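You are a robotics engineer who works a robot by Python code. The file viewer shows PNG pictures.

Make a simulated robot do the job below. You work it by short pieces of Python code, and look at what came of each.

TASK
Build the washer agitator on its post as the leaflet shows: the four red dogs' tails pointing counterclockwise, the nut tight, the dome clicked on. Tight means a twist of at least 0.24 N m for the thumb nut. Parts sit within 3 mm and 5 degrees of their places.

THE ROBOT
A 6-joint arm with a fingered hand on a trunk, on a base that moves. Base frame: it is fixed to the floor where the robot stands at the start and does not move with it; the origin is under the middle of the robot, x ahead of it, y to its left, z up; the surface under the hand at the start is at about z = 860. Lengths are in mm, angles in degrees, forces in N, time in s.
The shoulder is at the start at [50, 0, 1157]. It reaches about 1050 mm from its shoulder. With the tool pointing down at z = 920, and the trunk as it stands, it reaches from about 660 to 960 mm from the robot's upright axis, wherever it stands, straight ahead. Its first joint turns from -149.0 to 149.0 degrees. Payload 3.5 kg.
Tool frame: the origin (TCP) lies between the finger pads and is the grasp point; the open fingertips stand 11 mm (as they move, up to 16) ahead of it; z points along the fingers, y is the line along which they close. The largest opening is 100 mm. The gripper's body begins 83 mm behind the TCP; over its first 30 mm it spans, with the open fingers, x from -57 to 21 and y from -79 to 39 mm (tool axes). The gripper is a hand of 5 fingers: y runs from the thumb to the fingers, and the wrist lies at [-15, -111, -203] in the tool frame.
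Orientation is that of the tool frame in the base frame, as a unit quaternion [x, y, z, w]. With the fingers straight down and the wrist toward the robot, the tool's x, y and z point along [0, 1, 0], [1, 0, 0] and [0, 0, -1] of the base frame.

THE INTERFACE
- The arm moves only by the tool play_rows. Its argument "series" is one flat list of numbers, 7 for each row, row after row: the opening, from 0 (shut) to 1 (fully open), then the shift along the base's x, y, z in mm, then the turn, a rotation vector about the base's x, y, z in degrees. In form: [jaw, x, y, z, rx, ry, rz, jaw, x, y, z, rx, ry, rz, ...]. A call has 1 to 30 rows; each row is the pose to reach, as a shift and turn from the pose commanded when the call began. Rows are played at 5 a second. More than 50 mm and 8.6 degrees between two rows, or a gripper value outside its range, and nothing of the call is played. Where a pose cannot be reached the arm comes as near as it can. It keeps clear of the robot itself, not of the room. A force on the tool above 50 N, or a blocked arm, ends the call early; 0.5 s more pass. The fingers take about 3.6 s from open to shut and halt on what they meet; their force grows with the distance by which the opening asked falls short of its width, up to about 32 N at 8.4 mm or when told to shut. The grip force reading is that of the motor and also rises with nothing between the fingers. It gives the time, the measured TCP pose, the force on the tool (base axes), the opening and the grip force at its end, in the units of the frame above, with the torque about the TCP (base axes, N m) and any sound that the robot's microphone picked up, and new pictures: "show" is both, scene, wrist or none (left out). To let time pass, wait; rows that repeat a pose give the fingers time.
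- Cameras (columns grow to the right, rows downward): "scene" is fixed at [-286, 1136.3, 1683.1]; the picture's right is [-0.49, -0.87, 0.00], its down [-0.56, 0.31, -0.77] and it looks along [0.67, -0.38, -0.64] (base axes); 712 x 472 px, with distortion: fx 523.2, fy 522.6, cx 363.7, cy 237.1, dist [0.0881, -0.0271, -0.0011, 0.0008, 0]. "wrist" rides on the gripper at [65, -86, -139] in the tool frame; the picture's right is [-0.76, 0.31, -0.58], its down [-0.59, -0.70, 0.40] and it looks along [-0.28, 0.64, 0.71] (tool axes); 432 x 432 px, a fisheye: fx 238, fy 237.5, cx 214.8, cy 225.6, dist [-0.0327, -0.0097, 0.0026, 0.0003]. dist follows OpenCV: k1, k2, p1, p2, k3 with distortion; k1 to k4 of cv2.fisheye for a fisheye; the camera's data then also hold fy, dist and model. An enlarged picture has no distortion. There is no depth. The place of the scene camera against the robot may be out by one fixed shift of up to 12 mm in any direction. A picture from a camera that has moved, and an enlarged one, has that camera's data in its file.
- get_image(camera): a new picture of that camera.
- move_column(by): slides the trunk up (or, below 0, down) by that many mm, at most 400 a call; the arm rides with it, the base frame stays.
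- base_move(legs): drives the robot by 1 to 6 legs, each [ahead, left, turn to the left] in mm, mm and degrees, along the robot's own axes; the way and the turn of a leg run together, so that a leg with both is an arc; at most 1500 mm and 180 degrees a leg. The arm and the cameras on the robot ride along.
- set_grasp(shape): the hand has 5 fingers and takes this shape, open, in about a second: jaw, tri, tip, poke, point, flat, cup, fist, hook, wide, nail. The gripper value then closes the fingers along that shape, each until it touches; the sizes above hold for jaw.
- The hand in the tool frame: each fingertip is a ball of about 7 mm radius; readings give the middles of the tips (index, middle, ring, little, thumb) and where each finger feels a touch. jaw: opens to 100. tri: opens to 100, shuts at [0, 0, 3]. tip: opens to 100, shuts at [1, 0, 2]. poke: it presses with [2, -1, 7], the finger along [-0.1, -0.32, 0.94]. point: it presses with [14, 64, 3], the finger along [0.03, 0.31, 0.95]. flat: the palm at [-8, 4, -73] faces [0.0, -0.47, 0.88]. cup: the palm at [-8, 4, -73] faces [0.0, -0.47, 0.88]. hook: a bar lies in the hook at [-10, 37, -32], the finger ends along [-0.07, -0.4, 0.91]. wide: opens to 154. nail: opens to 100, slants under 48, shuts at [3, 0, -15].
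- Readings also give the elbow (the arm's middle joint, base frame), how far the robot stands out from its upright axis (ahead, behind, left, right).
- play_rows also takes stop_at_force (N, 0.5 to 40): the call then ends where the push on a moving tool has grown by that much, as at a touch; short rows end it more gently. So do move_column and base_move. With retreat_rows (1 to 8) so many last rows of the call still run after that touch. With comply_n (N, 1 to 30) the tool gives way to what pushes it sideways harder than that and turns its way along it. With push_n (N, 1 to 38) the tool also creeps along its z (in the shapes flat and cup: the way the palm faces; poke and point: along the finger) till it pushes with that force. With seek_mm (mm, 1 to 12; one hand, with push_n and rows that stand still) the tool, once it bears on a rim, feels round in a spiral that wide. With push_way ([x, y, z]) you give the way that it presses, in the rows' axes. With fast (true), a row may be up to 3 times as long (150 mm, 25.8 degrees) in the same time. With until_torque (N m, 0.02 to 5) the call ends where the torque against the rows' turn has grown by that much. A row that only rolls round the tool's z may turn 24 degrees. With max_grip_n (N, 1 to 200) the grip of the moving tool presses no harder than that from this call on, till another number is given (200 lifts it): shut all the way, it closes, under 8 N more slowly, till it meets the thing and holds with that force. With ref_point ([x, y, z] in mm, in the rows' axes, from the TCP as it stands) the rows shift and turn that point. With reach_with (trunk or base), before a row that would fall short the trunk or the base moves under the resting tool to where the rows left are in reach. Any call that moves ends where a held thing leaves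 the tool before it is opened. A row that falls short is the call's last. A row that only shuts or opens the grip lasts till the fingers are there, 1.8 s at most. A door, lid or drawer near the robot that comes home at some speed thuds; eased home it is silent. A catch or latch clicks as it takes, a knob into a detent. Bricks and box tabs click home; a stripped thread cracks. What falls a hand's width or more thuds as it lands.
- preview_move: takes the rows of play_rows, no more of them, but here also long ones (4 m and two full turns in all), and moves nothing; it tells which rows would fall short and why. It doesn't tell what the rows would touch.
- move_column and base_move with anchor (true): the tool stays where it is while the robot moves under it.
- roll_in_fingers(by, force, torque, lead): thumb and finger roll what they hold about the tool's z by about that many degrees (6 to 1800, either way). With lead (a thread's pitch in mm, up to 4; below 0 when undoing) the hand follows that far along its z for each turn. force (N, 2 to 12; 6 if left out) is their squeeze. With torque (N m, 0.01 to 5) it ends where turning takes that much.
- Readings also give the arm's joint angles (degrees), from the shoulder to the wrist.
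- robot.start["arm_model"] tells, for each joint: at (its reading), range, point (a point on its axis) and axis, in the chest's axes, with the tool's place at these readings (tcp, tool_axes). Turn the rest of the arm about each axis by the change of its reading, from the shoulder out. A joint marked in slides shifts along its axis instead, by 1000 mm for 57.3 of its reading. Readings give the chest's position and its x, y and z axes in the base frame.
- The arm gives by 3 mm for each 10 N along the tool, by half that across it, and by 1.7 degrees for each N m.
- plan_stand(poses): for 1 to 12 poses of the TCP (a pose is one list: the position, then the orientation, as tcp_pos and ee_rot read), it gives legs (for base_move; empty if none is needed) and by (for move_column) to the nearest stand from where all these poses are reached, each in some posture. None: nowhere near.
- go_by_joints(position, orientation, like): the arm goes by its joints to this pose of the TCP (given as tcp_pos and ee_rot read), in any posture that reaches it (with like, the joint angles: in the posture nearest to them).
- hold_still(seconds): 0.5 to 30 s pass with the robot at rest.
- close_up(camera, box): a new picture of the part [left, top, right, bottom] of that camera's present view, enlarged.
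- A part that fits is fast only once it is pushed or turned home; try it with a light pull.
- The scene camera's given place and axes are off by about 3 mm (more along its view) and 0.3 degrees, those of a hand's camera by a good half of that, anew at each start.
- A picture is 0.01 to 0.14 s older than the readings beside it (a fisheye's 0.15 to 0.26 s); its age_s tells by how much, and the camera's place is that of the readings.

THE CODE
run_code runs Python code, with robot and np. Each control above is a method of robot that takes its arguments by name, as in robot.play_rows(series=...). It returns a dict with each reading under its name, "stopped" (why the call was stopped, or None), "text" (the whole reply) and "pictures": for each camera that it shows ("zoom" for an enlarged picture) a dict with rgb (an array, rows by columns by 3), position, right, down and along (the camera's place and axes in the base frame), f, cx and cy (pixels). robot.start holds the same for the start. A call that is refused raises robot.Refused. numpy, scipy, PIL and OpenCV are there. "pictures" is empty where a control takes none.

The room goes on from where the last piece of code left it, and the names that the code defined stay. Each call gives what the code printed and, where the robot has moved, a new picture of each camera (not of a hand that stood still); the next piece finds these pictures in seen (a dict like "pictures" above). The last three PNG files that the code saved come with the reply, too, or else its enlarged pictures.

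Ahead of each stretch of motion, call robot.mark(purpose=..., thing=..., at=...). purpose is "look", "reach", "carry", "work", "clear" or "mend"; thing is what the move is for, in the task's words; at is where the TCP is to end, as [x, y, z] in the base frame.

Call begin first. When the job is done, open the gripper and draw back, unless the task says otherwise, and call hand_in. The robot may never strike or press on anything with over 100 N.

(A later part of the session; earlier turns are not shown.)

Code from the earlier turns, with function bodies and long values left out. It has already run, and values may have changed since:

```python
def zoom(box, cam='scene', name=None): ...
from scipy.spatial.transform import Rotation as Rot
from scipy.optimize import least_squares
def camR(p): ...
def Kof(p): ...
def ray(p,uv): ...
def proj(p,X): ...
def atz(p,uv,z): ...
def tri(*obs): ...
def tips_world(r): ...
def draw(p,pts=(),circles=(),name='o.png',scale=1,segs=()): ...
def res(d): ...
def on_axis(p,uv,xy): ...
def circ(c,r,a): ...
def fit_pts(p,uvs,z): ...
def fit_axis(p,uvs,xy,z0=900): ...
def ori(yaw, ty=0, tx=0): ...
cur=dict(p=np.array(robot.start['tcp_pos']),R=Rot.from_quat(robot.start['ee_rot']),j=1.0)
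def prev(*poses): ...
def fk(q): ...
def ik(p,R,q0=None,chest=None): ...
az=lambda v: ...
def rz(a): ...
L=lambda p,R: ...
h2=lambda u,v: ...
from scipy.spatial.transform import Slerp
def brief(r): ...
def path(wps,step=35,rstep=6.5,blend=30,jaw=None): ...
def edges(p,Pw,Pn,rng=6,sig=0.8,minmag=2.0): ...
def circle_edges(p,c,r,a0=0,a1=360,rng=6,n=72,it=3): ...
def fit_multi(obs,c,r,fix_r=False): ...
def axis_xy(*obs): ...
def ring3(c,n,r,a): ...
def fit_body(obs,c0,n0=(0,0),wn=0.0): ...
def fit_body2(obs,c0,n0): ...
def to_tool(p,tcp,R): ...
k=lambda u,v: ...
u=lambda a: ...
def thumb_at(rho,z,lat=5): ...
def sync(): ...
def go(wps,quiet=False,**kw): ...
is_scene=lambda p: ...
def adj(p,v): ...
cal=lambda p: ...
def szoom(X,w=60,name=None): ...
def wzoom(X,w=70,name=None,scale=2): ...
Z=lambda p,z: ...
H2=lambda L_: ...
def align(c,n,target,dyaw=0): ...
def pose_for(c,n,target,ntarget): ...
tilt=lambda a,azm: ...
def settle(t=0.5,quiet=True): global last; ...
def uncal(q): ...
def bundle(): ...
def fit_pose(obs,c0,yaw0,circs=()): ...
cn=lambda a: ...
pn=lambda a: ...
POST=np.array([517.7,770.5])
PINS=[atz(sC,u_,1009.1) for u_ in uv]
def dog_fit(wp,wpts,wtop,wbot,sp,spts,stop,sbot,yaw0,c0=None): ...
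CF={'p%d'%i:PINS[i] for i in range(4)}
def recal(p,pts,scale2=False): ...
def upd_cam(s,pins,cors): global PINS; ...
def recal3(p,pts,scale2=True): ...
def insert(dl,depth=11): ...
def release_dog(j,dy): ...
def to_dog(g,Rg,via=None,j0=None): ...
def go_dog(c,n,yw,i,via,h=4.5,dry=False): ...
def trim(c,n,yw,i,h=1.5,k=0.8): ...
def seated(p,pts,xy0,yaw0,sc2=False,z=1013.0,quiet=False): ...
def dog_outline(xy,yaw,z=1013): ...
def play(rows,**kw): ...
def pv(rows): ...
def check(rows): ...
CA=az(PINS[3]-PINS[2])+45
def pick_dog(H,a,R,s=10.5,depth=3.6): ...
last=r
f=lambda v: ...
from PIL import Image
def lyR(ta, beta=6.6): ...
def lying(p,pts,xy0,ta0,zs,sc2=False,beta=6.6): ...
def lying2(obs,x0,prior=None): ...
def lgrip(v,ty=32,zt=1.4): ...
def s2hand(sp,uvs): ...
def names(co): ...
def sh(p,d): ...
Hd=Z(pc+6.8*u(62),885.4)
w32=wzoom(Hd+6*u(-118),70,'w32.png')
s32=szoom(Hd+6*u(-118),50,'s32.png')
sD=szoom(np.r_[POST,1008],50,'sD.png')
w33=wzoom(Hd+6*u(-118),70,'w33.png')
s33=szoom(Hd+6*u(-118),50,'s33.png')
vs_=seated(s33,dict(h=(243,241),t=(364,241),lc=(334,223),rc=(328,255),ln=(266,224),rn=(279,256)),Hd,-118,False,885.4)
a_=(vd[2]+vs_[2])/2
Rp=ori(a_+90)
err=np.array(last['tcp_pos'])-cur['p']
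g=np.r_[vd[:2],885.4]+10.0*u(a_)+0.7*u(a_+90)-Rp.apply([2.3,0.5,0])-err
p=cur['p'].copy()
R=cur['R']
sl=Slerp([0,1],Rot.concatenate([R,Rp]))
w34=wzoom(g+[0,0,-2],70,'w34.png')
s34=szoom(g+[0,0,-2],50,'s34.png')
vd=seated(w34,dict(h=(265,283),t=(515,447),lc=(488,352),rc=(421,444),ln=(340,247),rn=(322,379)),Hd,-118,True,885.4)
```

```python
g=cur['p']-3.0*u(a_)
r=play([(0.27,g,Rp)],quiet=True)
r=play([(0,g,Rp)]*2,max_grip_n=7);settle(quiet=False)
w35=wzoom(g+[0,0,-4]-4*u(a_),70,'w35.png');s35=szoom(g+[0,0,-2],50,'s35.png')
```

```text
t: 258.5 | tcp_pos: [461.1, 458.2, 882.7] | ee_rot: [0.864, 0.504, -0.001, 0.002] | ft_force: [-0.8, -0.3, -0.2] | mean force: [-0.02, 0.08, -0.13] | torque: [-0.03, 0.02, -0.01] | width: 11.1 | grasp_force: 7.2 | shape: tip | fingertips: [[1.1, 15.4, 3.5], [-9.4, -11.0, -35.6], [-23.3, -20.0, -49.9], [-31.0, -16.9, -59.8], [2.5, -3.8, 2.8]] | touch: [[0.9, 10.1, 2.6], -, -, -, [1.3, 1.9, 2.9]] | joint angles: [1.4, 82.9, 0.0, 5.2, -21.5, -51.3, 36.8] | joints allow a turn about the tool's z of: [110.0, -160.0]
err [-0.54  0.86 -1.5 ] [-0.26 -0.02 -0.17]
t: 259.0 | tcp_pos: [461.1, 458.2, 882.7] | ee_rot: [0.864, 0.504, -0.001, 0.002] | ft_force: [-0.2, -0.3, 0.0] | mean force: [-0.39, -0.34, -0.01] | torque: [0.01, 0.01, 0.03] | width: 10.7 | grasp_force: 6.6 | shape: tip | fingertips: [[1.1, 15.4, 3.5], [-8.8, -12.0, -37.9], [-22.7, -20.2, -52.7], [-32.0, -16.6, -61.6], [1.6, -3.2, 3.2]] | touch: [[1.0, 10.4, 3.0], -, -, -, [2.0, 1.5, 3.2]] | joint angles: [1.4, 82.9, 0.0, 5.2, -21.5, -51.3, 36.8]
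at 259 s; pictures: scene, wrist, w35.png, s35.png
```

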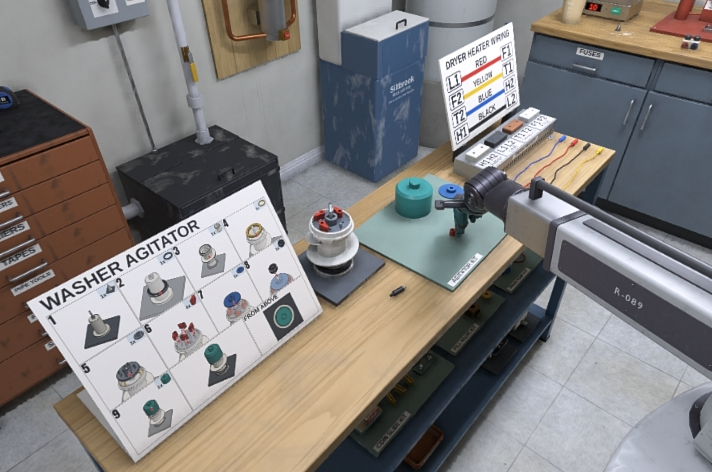

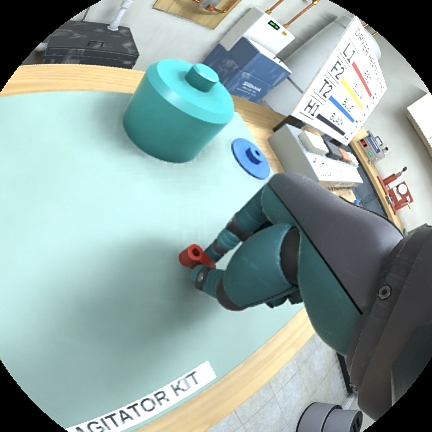

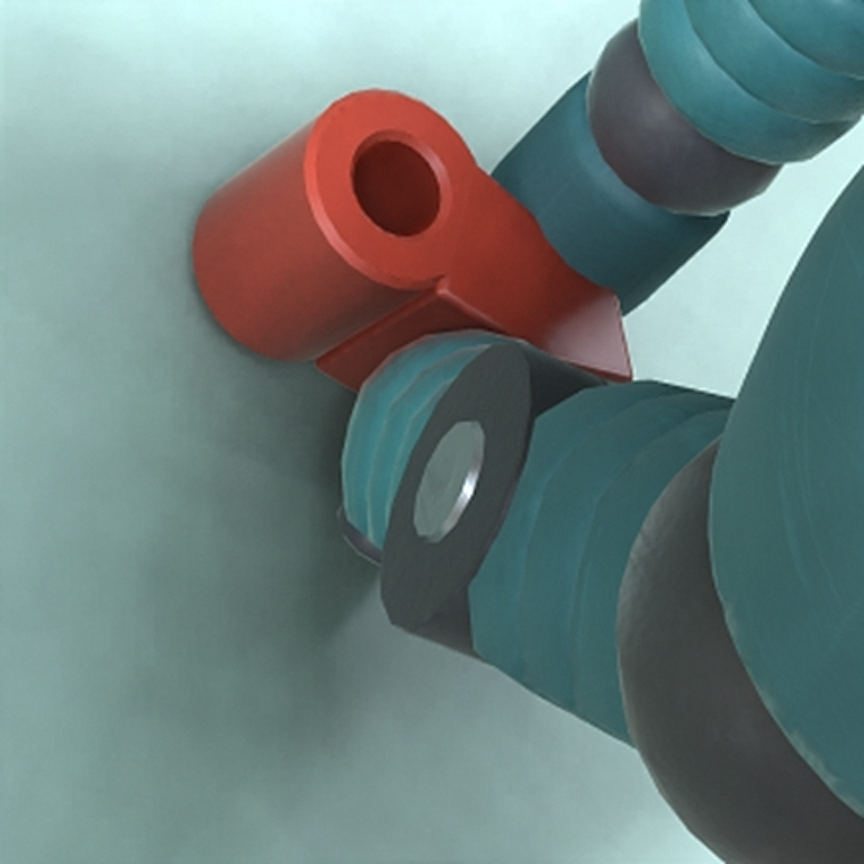

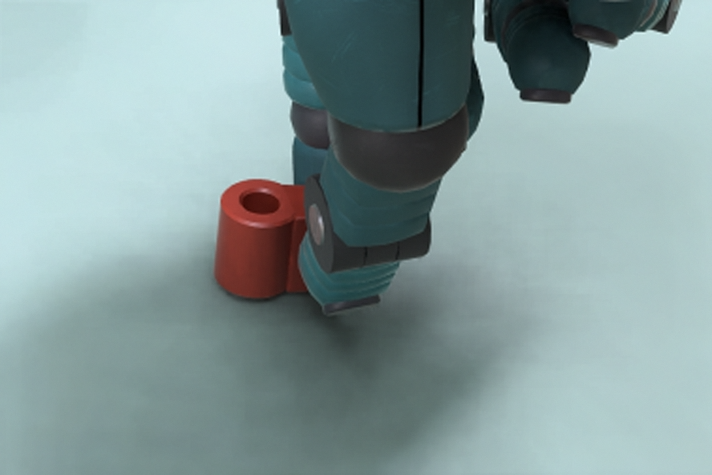

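```python
c,n,yw=dog_fit(w35,dict(h=(401,184),t=(633,378),lc=(618,293),ln=(478,163),rn=(448,277),rnb=(316,362)),
  [(305,165),(318,118),(375,90),(430,107),(465,142),(322,230),(380,281)],[(193,255),(205,303),(240,345),(285,361)],
  s35,dict(h=(259,202)),[(220,200),(240,182),(265,179),(228,217),(262,228)],[(215,277),(228,292),(255,299),(280,295)],-119)
print(seated(w35,dict(h=(401,184),t=(633,378),lc=(618,293),ln=(478,163),rn=(448,277),rnb=(316,362)),Hd,-118,True,885.4),atz(s35,(259,202),885.1))
go_dog(c,n,yw,2,[],dry=True)
```

```text
top [477.09 465.88 886.32] tilt [3.15 0.79] yaw -126.3 rms 0.65 bottom [476.21 465.66 870.34] tool [14.54 10.14 -3.65] [2.02 2.49]
seated [ 477.15  464.27 -125.23] 2.49
[ 477.15  464.27 -125.23] [478.5  466.48 885.1 ]
[ 486.49  743.52 1026.5 ] 15.127257907375764 (array([-16.85,  96.28,   0.  ,   7.7 ,   0.7 , -56.85,   2.34]), True) (array([-16.86, 100.41,   0.  ,   8.08,   0.67, -60.98,   2.4 ]), True)
at 259 s; pictures: none, as the robot has not moved
```

```python
n=np.r_[n[:2]*0.7,1];n/=np.linalg.norm(n)
go_dog(c,n,yw,2,[(cur['p']+[0,0,35],0.0),(np.array([468,610,1045.]),0.6)],h=6)
wA=wzoom(PINS[2]+[4,2,6],70,'wA.png');sA=szoom(PINS[2]+[4,4,6],45,'sA.png')
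```

```text
[ 486.45  743.45 1028.3 ] 15.150753615042575 (array([-17.06,  96.58,   0.  ,   7.87,  -0.05, -57.88,   2.5 ]), True) (array([-17.06, 100.69,   0.  ,   8.25,  -0.05, -61.99,   2.5 ]), True)
14 rows; bad [] min [-17.06  84.72   0.     4.61 -20.74 -62.02   2.34] max [  1.48 100.49   0.     7.87   0.04 -52.88  35.8 ]
t: 263.3 | tcp_pos: [486.1, 745.1, 1027.6] | ee_rot: [0.606, 0.795, 0.02, -0.002] | ft_force: [-0.4, -0.4, 0.6] | mean force: [-0.1, -0.02, -0.34] | torque: [-0.01, -0.02, 0.0] | width: 6.6 | grasp_force: 7.0 | shape: tip | fingertips: [[0.7, 15.9, 2.5], [-7.5, -11.7, -43.5], [-23.0, -19.7, -55.1], [-31.4, -17.1, -63.0], [0.4, -3.5, 3.4]] | touch: [[0.8, 10.7, 2.7], -, -, -, [1.8, 2.5, 3.1]] | joint angles: [-16.9, 96.5, 0.0, 7.9, 0.2, -57.8, 2.2]
at 263 s; pictures: scene, wrist, wA.png, sA.png
```

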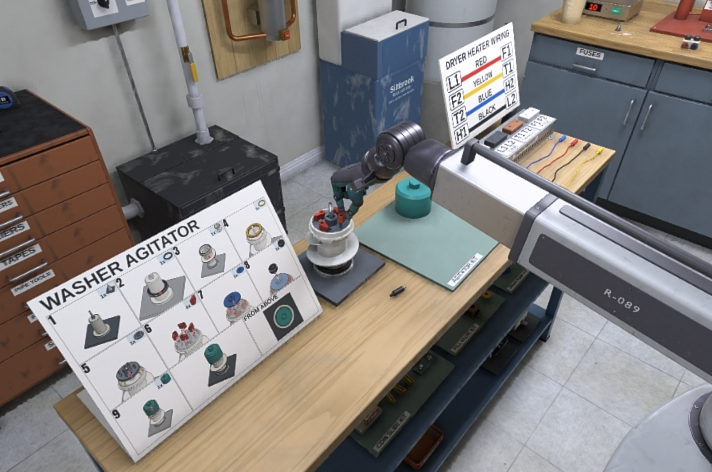

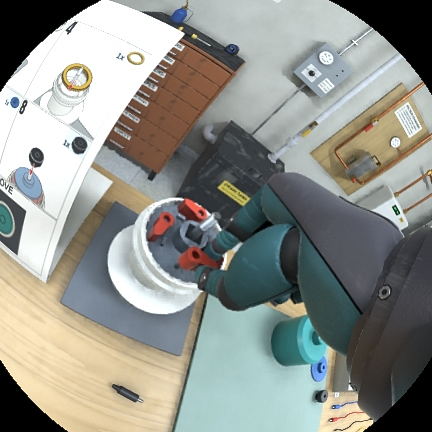

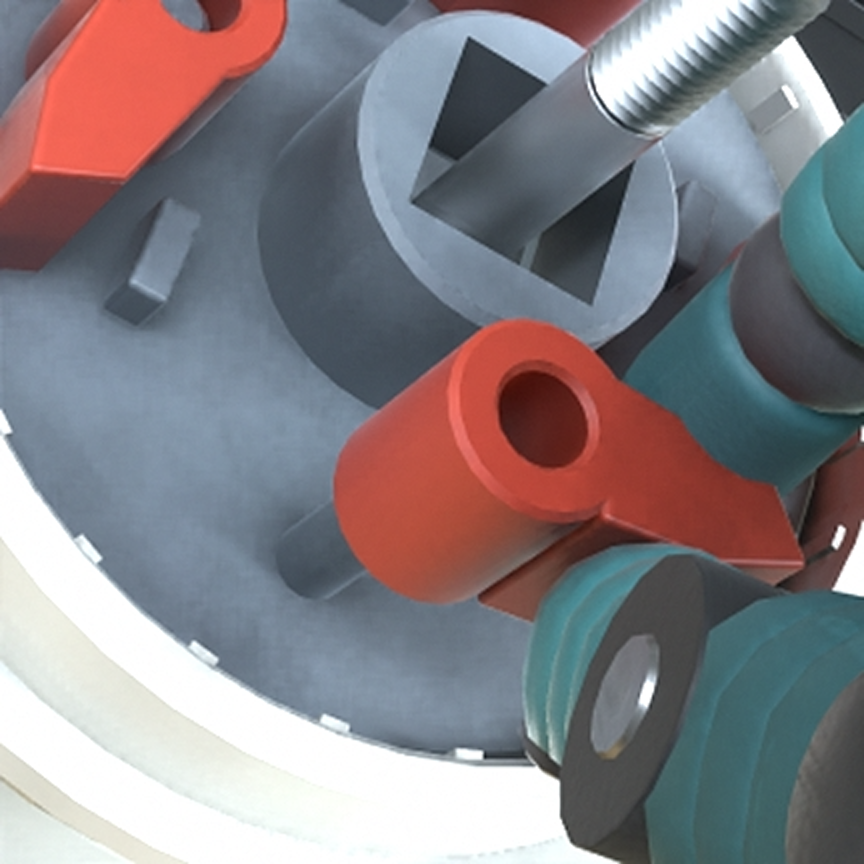

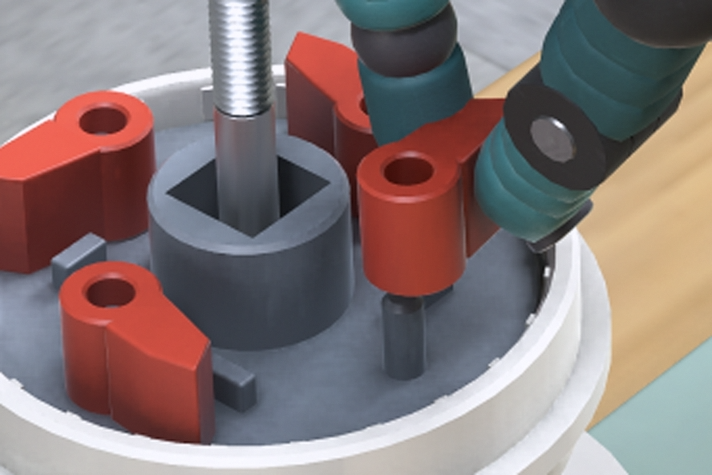

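```python
print({k_:(proj(sA,CF[k_])[0].round(1),(proj(wA,CF[k_])[0]*2).round()) for k_ in ('c67','c157','c247','p2')})
vv=recal3(wA,dict(c67=(469,37),c157=(412,201),c247=(593,304)));wAc=adj(wA,vv)
c,n,yw=dog_fit(wAc,dict(h=(548,415),t=(804,563),lc=(776,486),ln=(617,378),rn=(608,503),rnb=(477,600)),
  [(448,390),(462,345),(520,319),(570,335),(600,358),(470,462),(545,518)],[(334,482),(347,535),(385,585),(432,603)],
  sA,dict(h=(408,169),lc=(476,99),rn=(462,165)),[(357,172),(372,150),(370,194),(410,204),(445,194)],[(363,268),(380,289),(412,297),(445,291)],-81)
print('pin',PINS[2],'target yaw',CA+180+76.6-360, 'pin foot in wrist',proj(wAc,Z(PINS[2],997))[0]*2, proj(sA,Z(PINS[2],997))[0])
```

```text
{'c67': (array([167.1, 192.7]), array([444.,  25.])), 'c157': (array([252.4, 237.1]), array([383., 186.])), 'c247': (array([330. , 182.8]), array([564., 290.])), 'p2': (array([402. , 296.9]), array([358., 493.]))}
recal [-2.02 -0.93  0.48] [ 0.97  0.4  -0.33 -0.59 -0.62  0.22  0.34]
top [ 490.42  760.17 1030.91] tilt [1.6  1.54] yaw -72.4 rms 0.3 bottom [ 489.97  759.74 1014.92] tool [13.47  8.25 -2.7 ] [2.63 3.63]
pin [ 491.85  760.86 1009.1 ] target yaw -81.76657697304722 pin foot in wrist [306.11 563.25] [404.59 368.54]
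at 263 s; pictures: none, as the robot has not moved
```

```python
trim(c,n,yw-2.5,2,h=1.8)
wB=wzoom(PINS[2]+[4,2,6],70,'wB.png');sB=szoom(PINS[2]+[4,4,6],45,'sB.png');brief(last)
```

```text
t: 264.7 | tcp_pos: [485.5, 745.8, 1023.5] | ee_rot: [0.653, 0.757, 0.033, 0.001] | ft_force: [0.2, -0.5, 0.0] | mean force: [-0.13, 0.52, -0.39] | torque: [0.01, -0.01, 0.01] | width: 4.7 | grasp_force: 6.9 | shape: tip | fingertips: [[1.0, 15.3, 3.0], [-8.5, -14.5, -48.1], [-23.0, -19.7, -55.1], [-31.4, -17.1, -63.0], [2.0, -4.1, 2.6]] | touch: [[0.7, 10.6, 2.9], -, -, -, [1.7, 2.1, 3.3]] | joint angles: [-18.2, 95.9, 0.0, 7.6, -5.4, -56.3, 12.1]
at 265 s; pictures: scene, wrist, wB.png, sB.png
```

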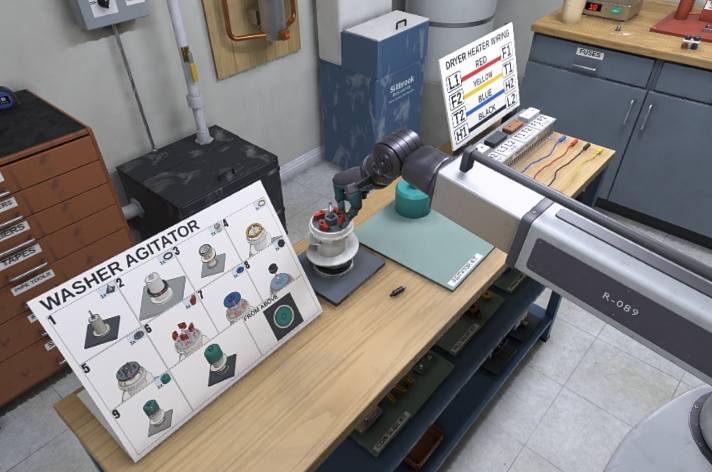

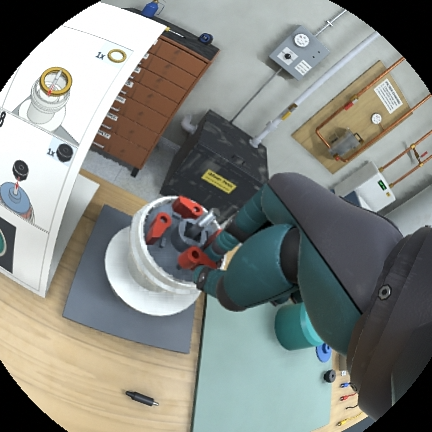

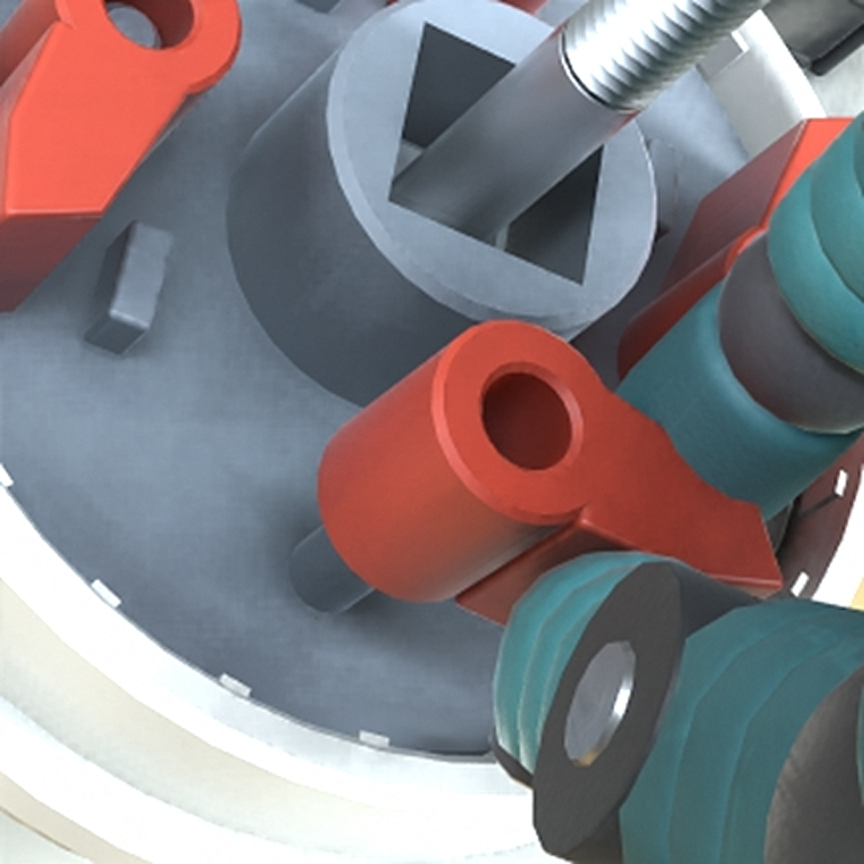

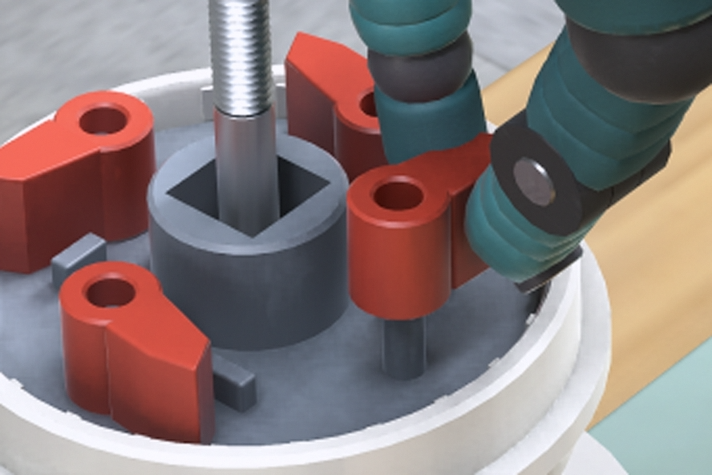

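```python
vv=recal3(wB,dict(c67=(425,22),c157=(388,201),c247=(583,284)));wBc=adj(wB,vv)
c,n,yw=dog_fit(wBc,dict(h=(531,418),t=(783,586),lc=(759,508),ln=(605,383),rn=(588,509),rnb=(456,600)),
  [(432,385),(447,343),(500,320),(555,337),(590,364),(452,462),(530,522)],[(318,482),(330,535),(368,584),(418,602)],
  sB,dict(h=(398,194),lc=(481,133),rn=(451,193)),[(347,196),(362,175),(360,218),(400,228),(435,219)],[(350,290),(366,311),(400,320),(433,313)],-81)
dl=PINS[2]-(c-16*n);print(dl, 'pin foot in wrist',proj(wBc,Z(PINS[2],997))[0]*2)
```

```text
recal [-0.91 -1.26  1.58] [ 0.66  0.73  0.47 -0.88 -1.14  0.19  1.11]
top [ 492.13  760.98 1026.11] tilt [ 0.65 -0.2 ] yaw -82.6 rms 0.24 bottom [ 491.95  761.03 1010.11] tool [14.13  8.9  -1.57] [2.09 3.55]
[-0.1  -0.17 -1.01] pin foot in wrist [317.95 577.89]
at 265 s; pictures: none, as the robot has not moved
```

```python
insert(dl,6.5)
wC=wzoom(PINS[2]+[4,2,6],70,'wC.png');sC=szoom(PINS[2]+[4,4,6],45,'sC.png');brief(last)
```

```text
t: 266.7 | tcp_pos: [485.6, 744.8, 1017.9] | ee_rot: [0.653, 0.757, 0.033, 0.001] | ft_force: [-0.2, 0.9, -0.7] | torque: [-0.02, -0.01, -0.03] | width: 4.7 | grasp_force: 7.0 | shape: tip | fingertips: [[1.0, 15.3, 3.0], [-8.0, -15.1, -46.9], [-23.0, -19.7, -55.1], [-31.4, -17.1, -63.0], [2.0, -4.1, 2.6]] | touch: [[0.3, 10.4, 3.2], -, -, -, [2.1, 2.5, 2.9]] | joint angles: [-18.1, 95.3, 0.0, 7.5, -5.4, -55.7, 12.1] | joints allow a turn about the tool's z of: [110.0, -130.0]
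err [-0.59  0.06  1.54] [-0.07  0.26  0.12]
t: 267.2 | tcp_pos: [485.6, 744.8, 1017.9] | ee_rot: [0.653, 0.757, 0.033, 0.001] | ft_force: [-1.1, 0.2, -0.4] | mean force: [0.28, -0.37, -0.24] | torque: [0.03, -0.01, -0.01] | width: 4.7 | grasp_force: 6.9 | shape: tip | fingertips: [[1.0, 15.3, 3.0], [-8.0, -15.1, -46.9], [-23.0, -19.7, -55.1], [-31.4, -17.1, -63.0], [2.0, -4.1, 2.6]] | touch: [[1.0, 9.7, 2.4], -, -, -, [1.9, 2.3, 2.8]] | joint angles: [-18.1, 95.3, 0.0, 7.5, -5.4, -55.7, 12.1]
at 267 s; pictures: scene, wrist, wC.png, sC.png
```

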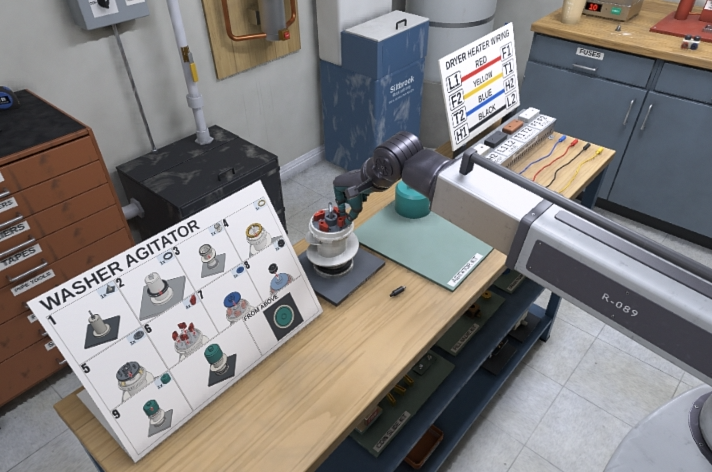

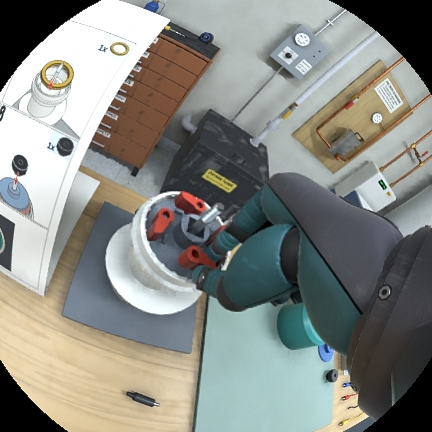

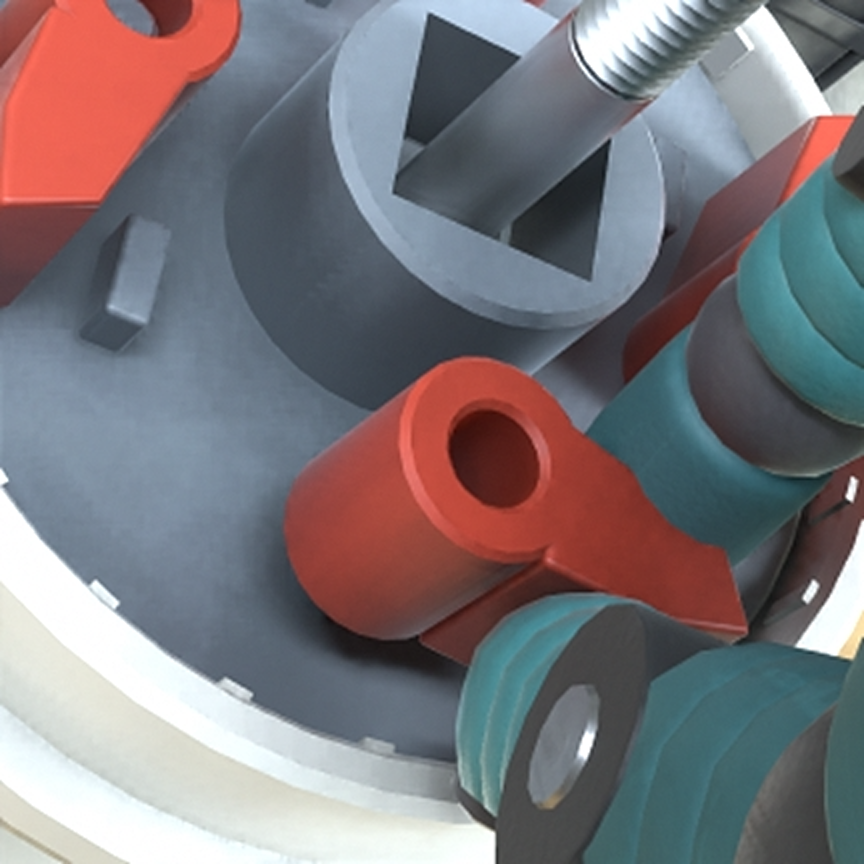

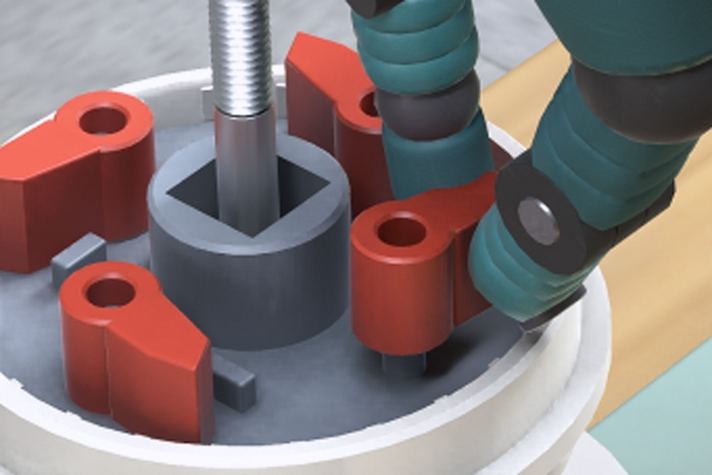

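```python
R=cur['R'];p=cur['p']+[0,0,-1.2]
r=play([(0,p,R)],quiet=True)
p=p+1.2*u(8)
r=play([(0.26,p,R)]*2,max_grip_n=200);settle()
wC=wzoom(PINS[2]+[4,2,6],70,'wC.png');sC=szoom(np.r_[POST,1008],50,'sC.png')
```

```text
t: 268.6 | tcp_pos: [487.5, 744.7, 1014.6] | ee_rot: [0.653, 0.757, 0.033, 0.001] | ft_force: [0.1, -0.2, -0.2] | torque: [0.01, -0.02, 0.0] | width: 10.4 | grasp_force: 0.1 | shape: tip | fingertips: [[0.6, 17.4, 3.7], [-8.0, -15.1, -46.9], [-23.2, -19.7, -54.0], [-31.4, -17.1, -63.0], [1.2, -7.3, 2.8]] | joint angles: [-18.1, 95.1, 0.0, 7.6, -5.4, -55.5, 12.1] | joints allow a turn about the tool's z of: [110.0, -130.0]
err [ 0.12 -0.21 -0.56] [-0.07  0.26  0.12]
at 269 s; pictures: scene, wrist, wC.png, sC.png
```

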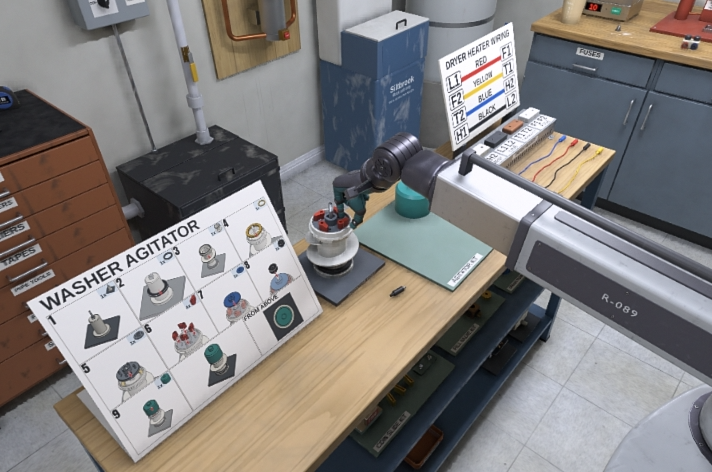

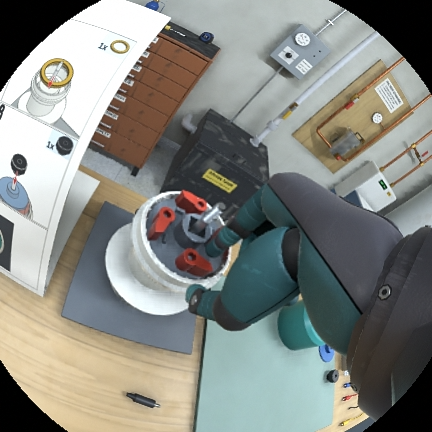

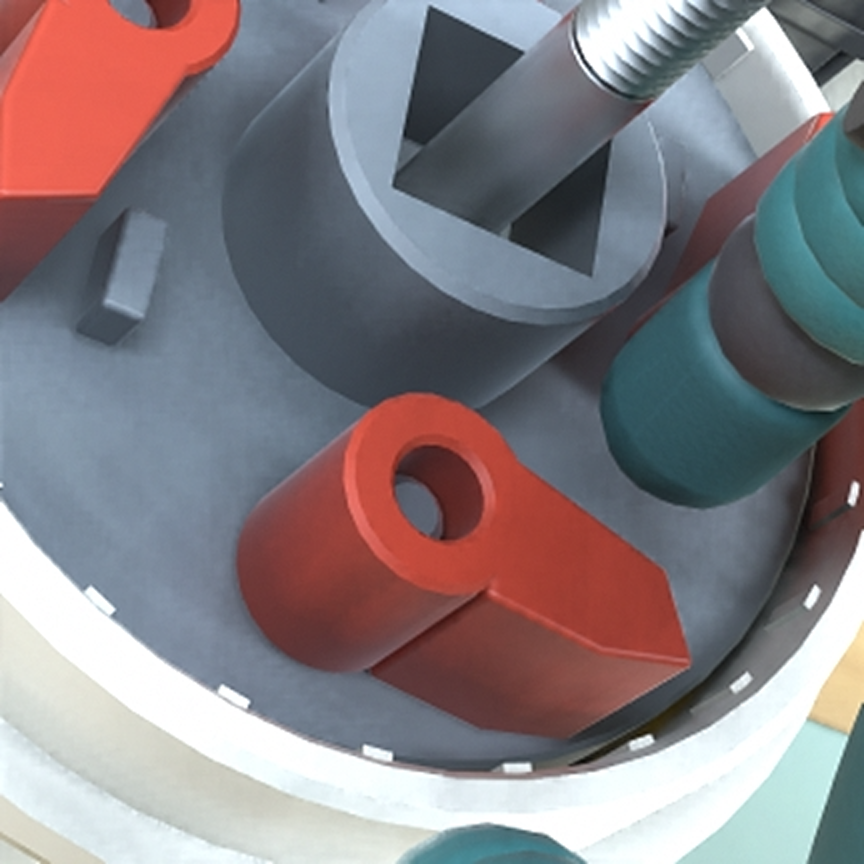

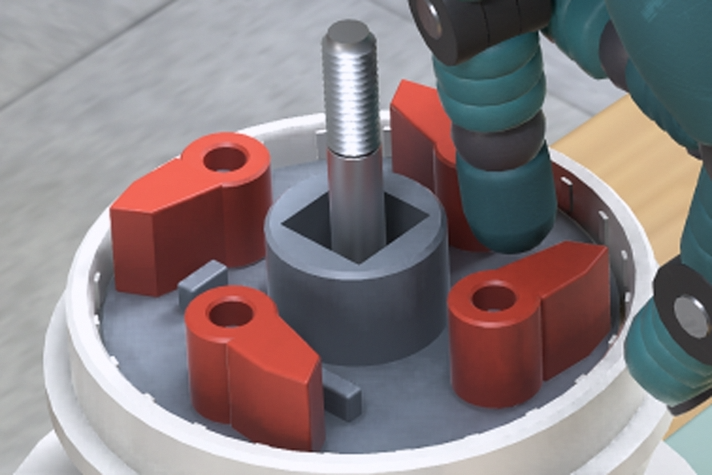

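```python
brief(last)
for k_,u_ in dict(c67=(281,223),c157=(358,263),c247=(429,214)).items(): CF[k_]=atz(sC,u_,1014.0)
cc=(CF['c67']+CF['c247'])/2;print('cam centre',cc,'cam az',az(CF['c67']-CF['c247'])-45)
vv=recal3(wC,dict(c67=(428,5),c157=(392,187),c247=(593,276)));wCc=adj(wC,vv)
seated(wCc,dict(h=(443,489),t=(692,663),lc=(667,571),rc=(598,646),ln=(520,462),rn=(497,580),rnb=(371,669)),PINS[2],-82,True)
seated(sC,dict(h=(494,296),t=(608,247),lc=(565,241),rc=(587,269),rn=(540,297)),PINS[2],-82)
seated(sC,dict(h=(230,311),t=(306,382),lc=(319,357),rc=(265,370),rn=(228,340)),PINS[1],188)
seated(sC,dict(h=(226,157),t=(110,208),lc=(152,211),rc=(126,187)),PINS[0],98)
seated(sD,dict(h=(482,144),t=(403,80),rc=(442,91),lc=(391,103)),PINS[3],8)
print([round((CA+90*i+76.6+180)%360-180,1) for i in (2,1,0,3)])
sE=szoom([600,345,880],70,'sE.png')
Lf=robot.close_up(camera='scene',box=[215,235,305,335])['pictures']['zoom'];Image.fromarray(Lf['rgb']).resize((Lf['rgb'].shape[1]*2,Lf['rgb'].shape[0]*2),Image.LANCZOS).save('lf.png')
```

```text
t: 269.4 | tcp_pos: [487.5, 744.7, 1014.6] | ee_rot: [0.653, 0.757, 0.033, 0.001] | ft_force: [0.2, 0.3, -0.2] | mean force: [-0.21, -0.18, -0.39] | torque: [0.01, 0.03, 0.0] | width: 25.3 | grasp_force: 0.0 | shape: tip | fingertips: [[0.0, 19.5, 3.5], [-8.2, -12.4, -33.1], [-23.9, -16.9, -43.1], [-33.4, -16.5, -52.0], [-0.1, -20.5, 2.1]] | joint angles: [-18.1, 95.1, 0.0, 7.6, -5.4, -55.5, 12.1]
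cam centre [ 518.25  770.71 1014.  ] cam az 21.418059530482893
recal [-0.53 -1.39  1.74] [ 0.66  0.77  0.52 -0.94 -1.19  0.22  1.22]
seated [493.27 760.9  -83.51] 1.75
seated [492.7  760.89 -83.04] 1.2
seated [508.23 795.99 186.  ] 0.91
seated [542.99 780.69  99.65] 2.81
seated [527.09 745.12   8.88] 0.58
[-81.8, -171.8, 98.2, 8.2]
at 269 s; pictures: sE.png, lf.png
```

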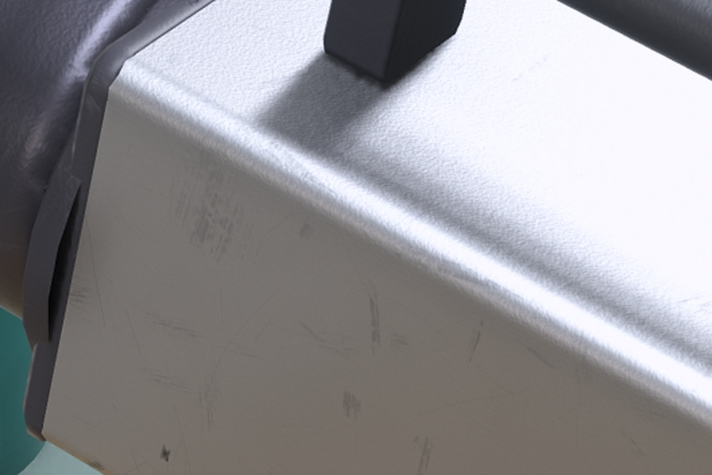

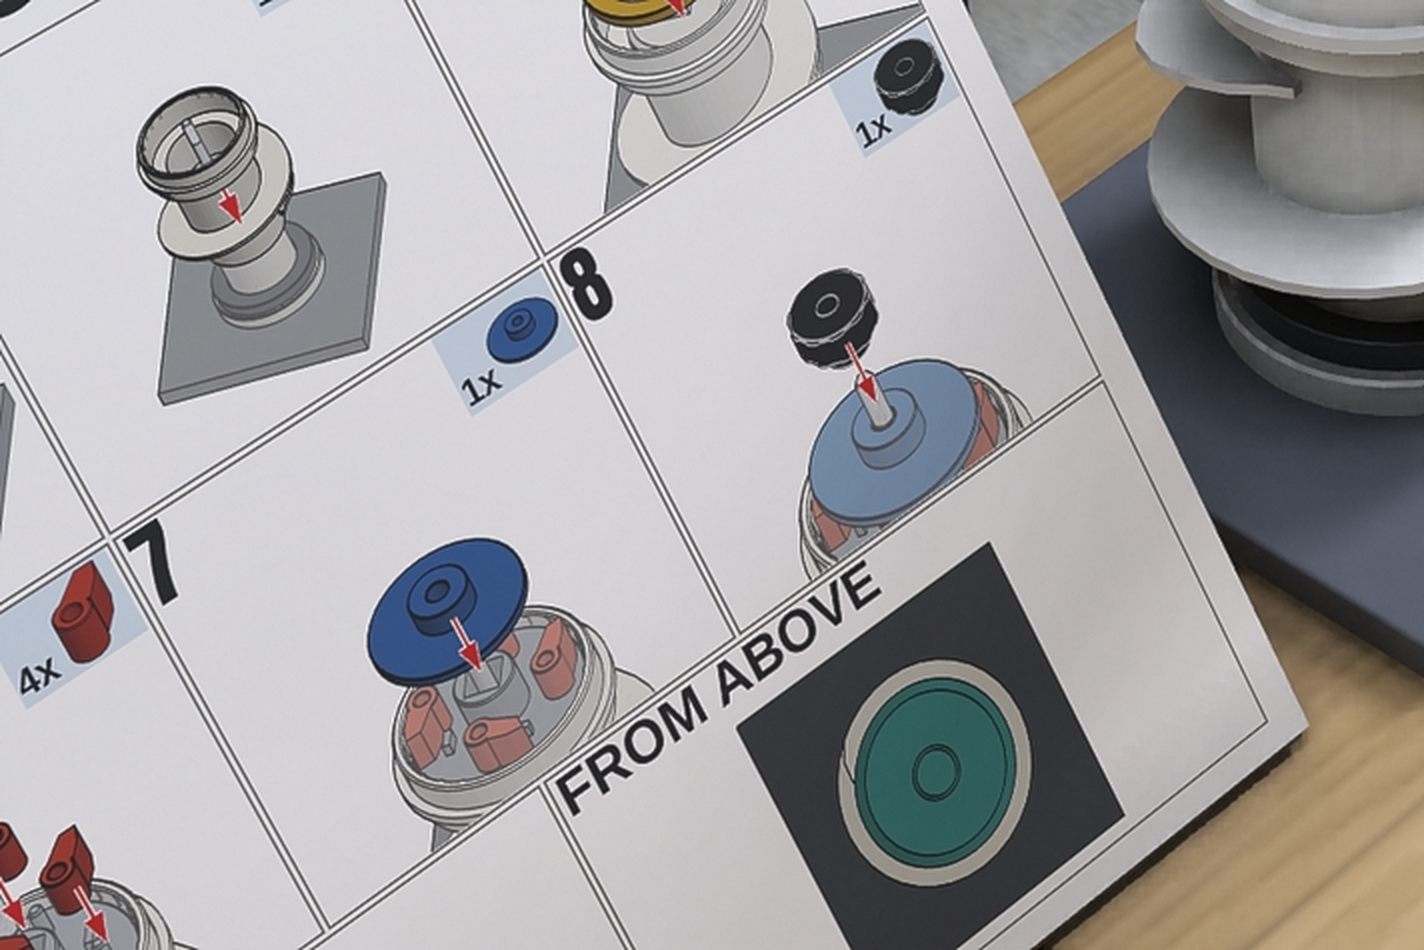

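```python
p=cur['p'].copy();R=cur['R']
robot.mark(purpose='clear',thing='red dog',at=[float(p[0]),float(p[1]-8),1072.0])
go([(p+[0,0,24],R),(np.array([p[0],p[1]-8,1072]),R)],step=22,blend=8,quiet=True)
CAP=np.array([628.5,357.1,883.2]);Rc=ori(-5)
robot.mark(purpose='reach',thing='blue cap',at=[float(CAP[0]),float(CAP[1]),885.0])
r=robot.set_grasp(shape='tri');last=r;cur['j']=1.0
sF=szoom(np.r_[POST,1008],50,'sF.png')
go([(np.array([560,540,1055.]),ori(2)),(Z(CAP+[-6,8,0],975),Rc),(Z(CAP,903),Rc)],step=35,blend=20,jaw=0.40,quiet=True);settle(quiet=False)
w40=wzoom(CAP,90,'w40.png');s40=szoom(CAP+[0,0,5],50,'s40.png')
```

```text
4 rows; bad [] min [-18.25  96.08   0.     7.51  -5.55 -60.35  10.96] max [-17.53 100.39   0.     7.75  -4.77 -56.12  12.25]
15 rows; bad [] min [-15.9   86.1    0.     7.86  -4.12 -61.64  -9.93] max [ 12.64 100.28   0.    15.07   5.97 -49.46   9.72]
t: 276.3 | tcp_pos: [630.5, 358.3, 903.4] | ee_rot: [0.737, 0.675, -0.002, 0.001] | ft_force: [0.5, 0.3, 0.5] | mean force: [0.03, 0.23, -0.23] | torque: [0.0, -0.02, 0.0] | width: 40.2 | grasp_force: 0.2 | shape: tri | fingertips: [[9.1, 26.5, 4.4], [-7.9, 27.0, 3.5], [-23.8, -17.0, -41.2], [-32.9, -16.4, -48.6], [-0.5, -27.9, 3.8]] | joint angles: [12.5, 86.2, 0.0, 15.2, 5.7, -49.7, -9.8]
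at 276 s; pictures: scene, wrist, sF.png, w40.png, s40.png
```

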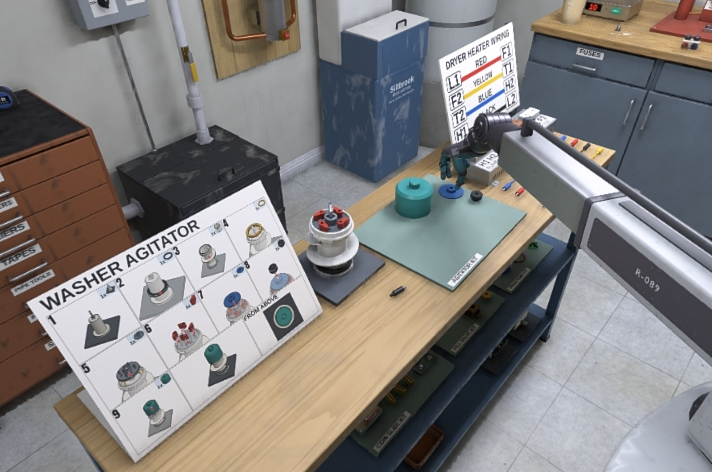

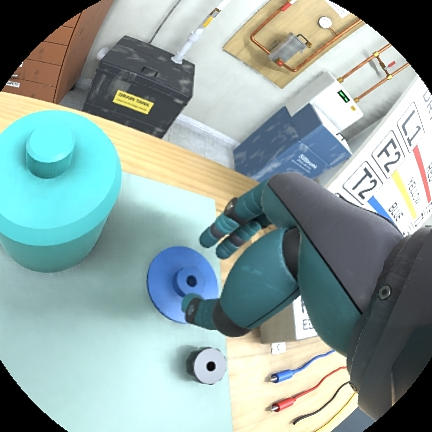

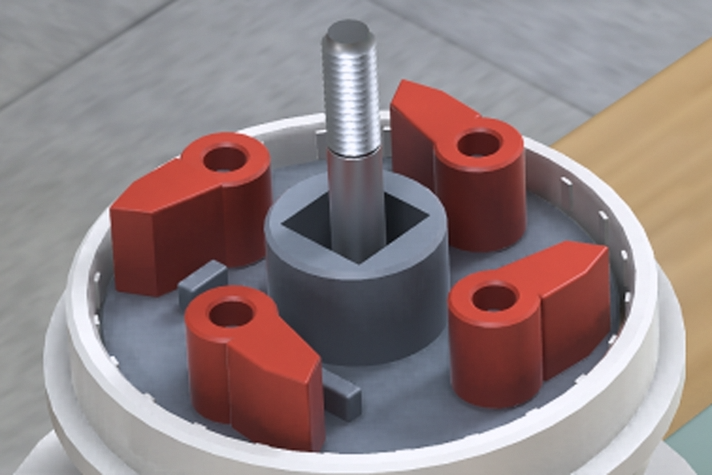

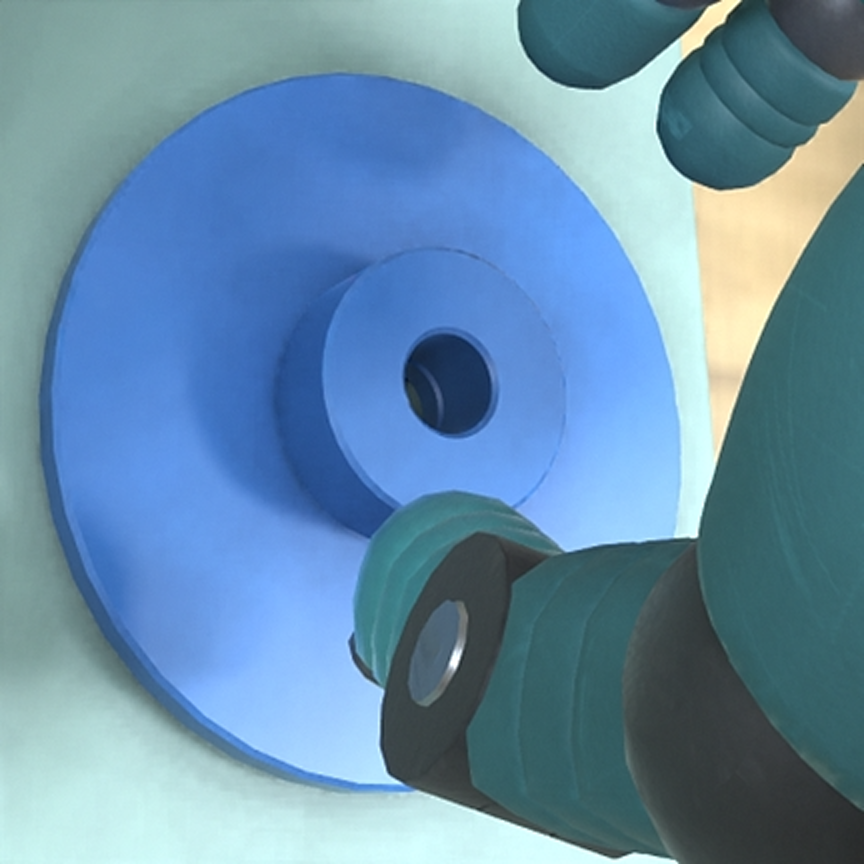

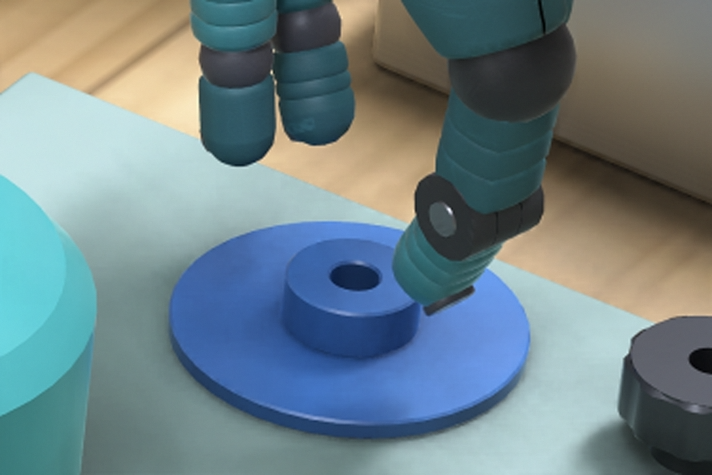

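```python
Cs=atz(s40,(356,275),883.2);Cw=atz(w40,h2(451,382),883.2);print(Cs,Cw,tri((s40,(356,275)),(w40,h2(451,382))))
def circ_at(p,uvs,z):
    P=np.array([atz(p,uv,z)[:2] for uv in uvs]);s_=least_squares(lambda v_:np.linalg.norm(P-v_[:2],axis=1)-v_[2],np.r_[P.mean(0),20]);return s_.x.round(2),np.std(s_.fun).round(2)
print('scene disc top',circ_at(s40,[(169,308),(220,243),(330,221),(529,325),(370,425),(230,390),(480,396)],873.0))
print('scene disc bottom',circ_at(s40,[(172,340),(230,403),(370,438),(480,410),(526,358)],869.4))
print('scene hub foot',circ_at(s40,[(283,318),(305,346),(355,358),(400,347),(418,322)],873.0))
for z_ in (871,873,875): print('wrist disc top',z_,circ_at(w40,H2([(340,72),(200,112),(100,225),(52,420),(110,610),(250,750),(385,786),(500,122),(630,270),(681,460)]),z_))
for X in tips_world(last)[[0,1,4]]: print(X,proj(s40,X)[0],proj(w40,X)[0]*2)
```

```text
[628.97 356.81 883.2 ] [628.28 356.14 883.2 ] (array([628.46, 356.62, 883.41]), [0.48, 0.48])
scene disc top (array([629.01, 357.44,  33.95]), np.float64(0.41))
scene disc bottom (array([629.23, 356.96,  33.66]), np.float64(0.3))
scene hub foot (array([629.06, 356.97,  12.77]), np.float64(0.22))
wrist disc top 871 (array([629.11, 355.57,  34.22]), np.float64(0.22))
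wrist disc top 873 (array([628.22, 356.41,  33.83]), np.float64(0.21))
wrist disc top 875 (array([627.33, 357.25,  33.44]), np.float64(0.21))
[657.69 365.02 898.93] [238.97 144.2 ] [552.26  24.06]
[656.7  348.05 899.9 ] [314.89 118.48] [693.91 117.01]
[602.66 360.23 899.64] [435.87 275.83] [416.19 603.3 ]
at 276 s; pictures: none, as the robot has not moved
```

```python
Tw=tips_world(last)
ws=sh(w40,np.r_[Cs[:2]-Cw[:2],0])
for i,(a_,b_) in enumerate((((237,131),(578,28)),((317,110),(724,123)))):
    X,e_=tri((s40,a_),(ws,h2(*b_)));print(X,e_,X-Tw[i],Rc.inv().apply(X-Cs))
print(np.array(last['tcp_pos'])-cur['p'])
```

```text
[658.82 364.21 900.75] [0.58, 0.58] [ 1.14 -0.81  1.82] [  9.98  29.1  -17.55]
[659.29 345.26 899.42] [0.26, 0.26] [ 2.59 -2.79 -0.48] [ -8.86  31.21 -16.22]
[2.  1.2 0.4]
at 276 s; pictures: none, as the robot has not moved
```

```python
g=Z(cur['p']-1.5*u(-5),883.3);d=cur['p']-g
r=play([(0.37,g+d*np.array([f_**2,f_**2,f_]),Rc) for f_ in (0.7,0.35,0.14,0.06,0)],stop_at_force=2.8)
g=cur['p']+[0,0,0.3 if r['stopped'] else 0]
r=play([(0,g,Rc)]*2,max_grip_n=9);settle()
w41=wzoom(CAP,90,'w41.png');s41=szoom(CAP+[0,0,5],50,'s41.png')
```

```text
t: 278.2 | tcp_pos: [627.5, 357.8, 885.4] | ee_rot: [0.737, 0.676, -0.002, 0.001] | ft_force: [0.7, -0.4, 0.7] | torque: [-0.02, 0.03, 0.0] | width: 37.5 | grasp_force: 0.0 | shape: tri | fingertips: [[8.9, 25.7, 3.5], [-8.8, 25.5, 4.2], [-23.8, -17.0, -41.2], [-32.9, -16.4, -48.6], [0.1, -25.9, 2.9]] | touch: [-, -, -, -, [3.8, -29.3, 12.4]] | joint angles: [12.5, 84.7, 0.0, 15.1, 5.8, -48.3, -10.0] | joints allow a turn about the tool's z of: [80.0, -50.0] | stopped in row 5: the force on the tool changed by as much as was asked; the commanded pose now lies on the row's line, as far along as the tool got
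err [ 0.48  0.57 -0.  ] [-0.24  0.09  0.06]
t: 280.1 | tcp_pos: [627.5, 357.8, 885.4] | ee_rot: [0.737, 0.675, -0.002, 0.001] | ft_force: [-0.6, -0.3, 0.5] | torque: [0.02, -0.05, -0.04] | width: 19.4 | grasp_force: 9.3 | shape: tri | fingertips: [[8.5, 15.4, 4.2], [-7.7, 15.1, 3.1], [-23.0, -19.3, -49.4], [-30.8, -17.7, -58.3], [-0.6, -19.0, 3.2]] | touch: [[5.4, 10.8, 3.6], [-6.4, 9.3, 3.7], -, -, [2.4, -13.4, 2.7]] | joint angles: [12.5, 84.7, 0.0, 15.1, 5.8, -48.2, -10.0] | joints allow a turn about the tool's z of: [80.0, -50.0]
err [ 0.48  0.57 -0.3 ] [-0.24  0.09 -0.03]
at 281 s; pictures: scene, wrist, w41.png, s41.png
```

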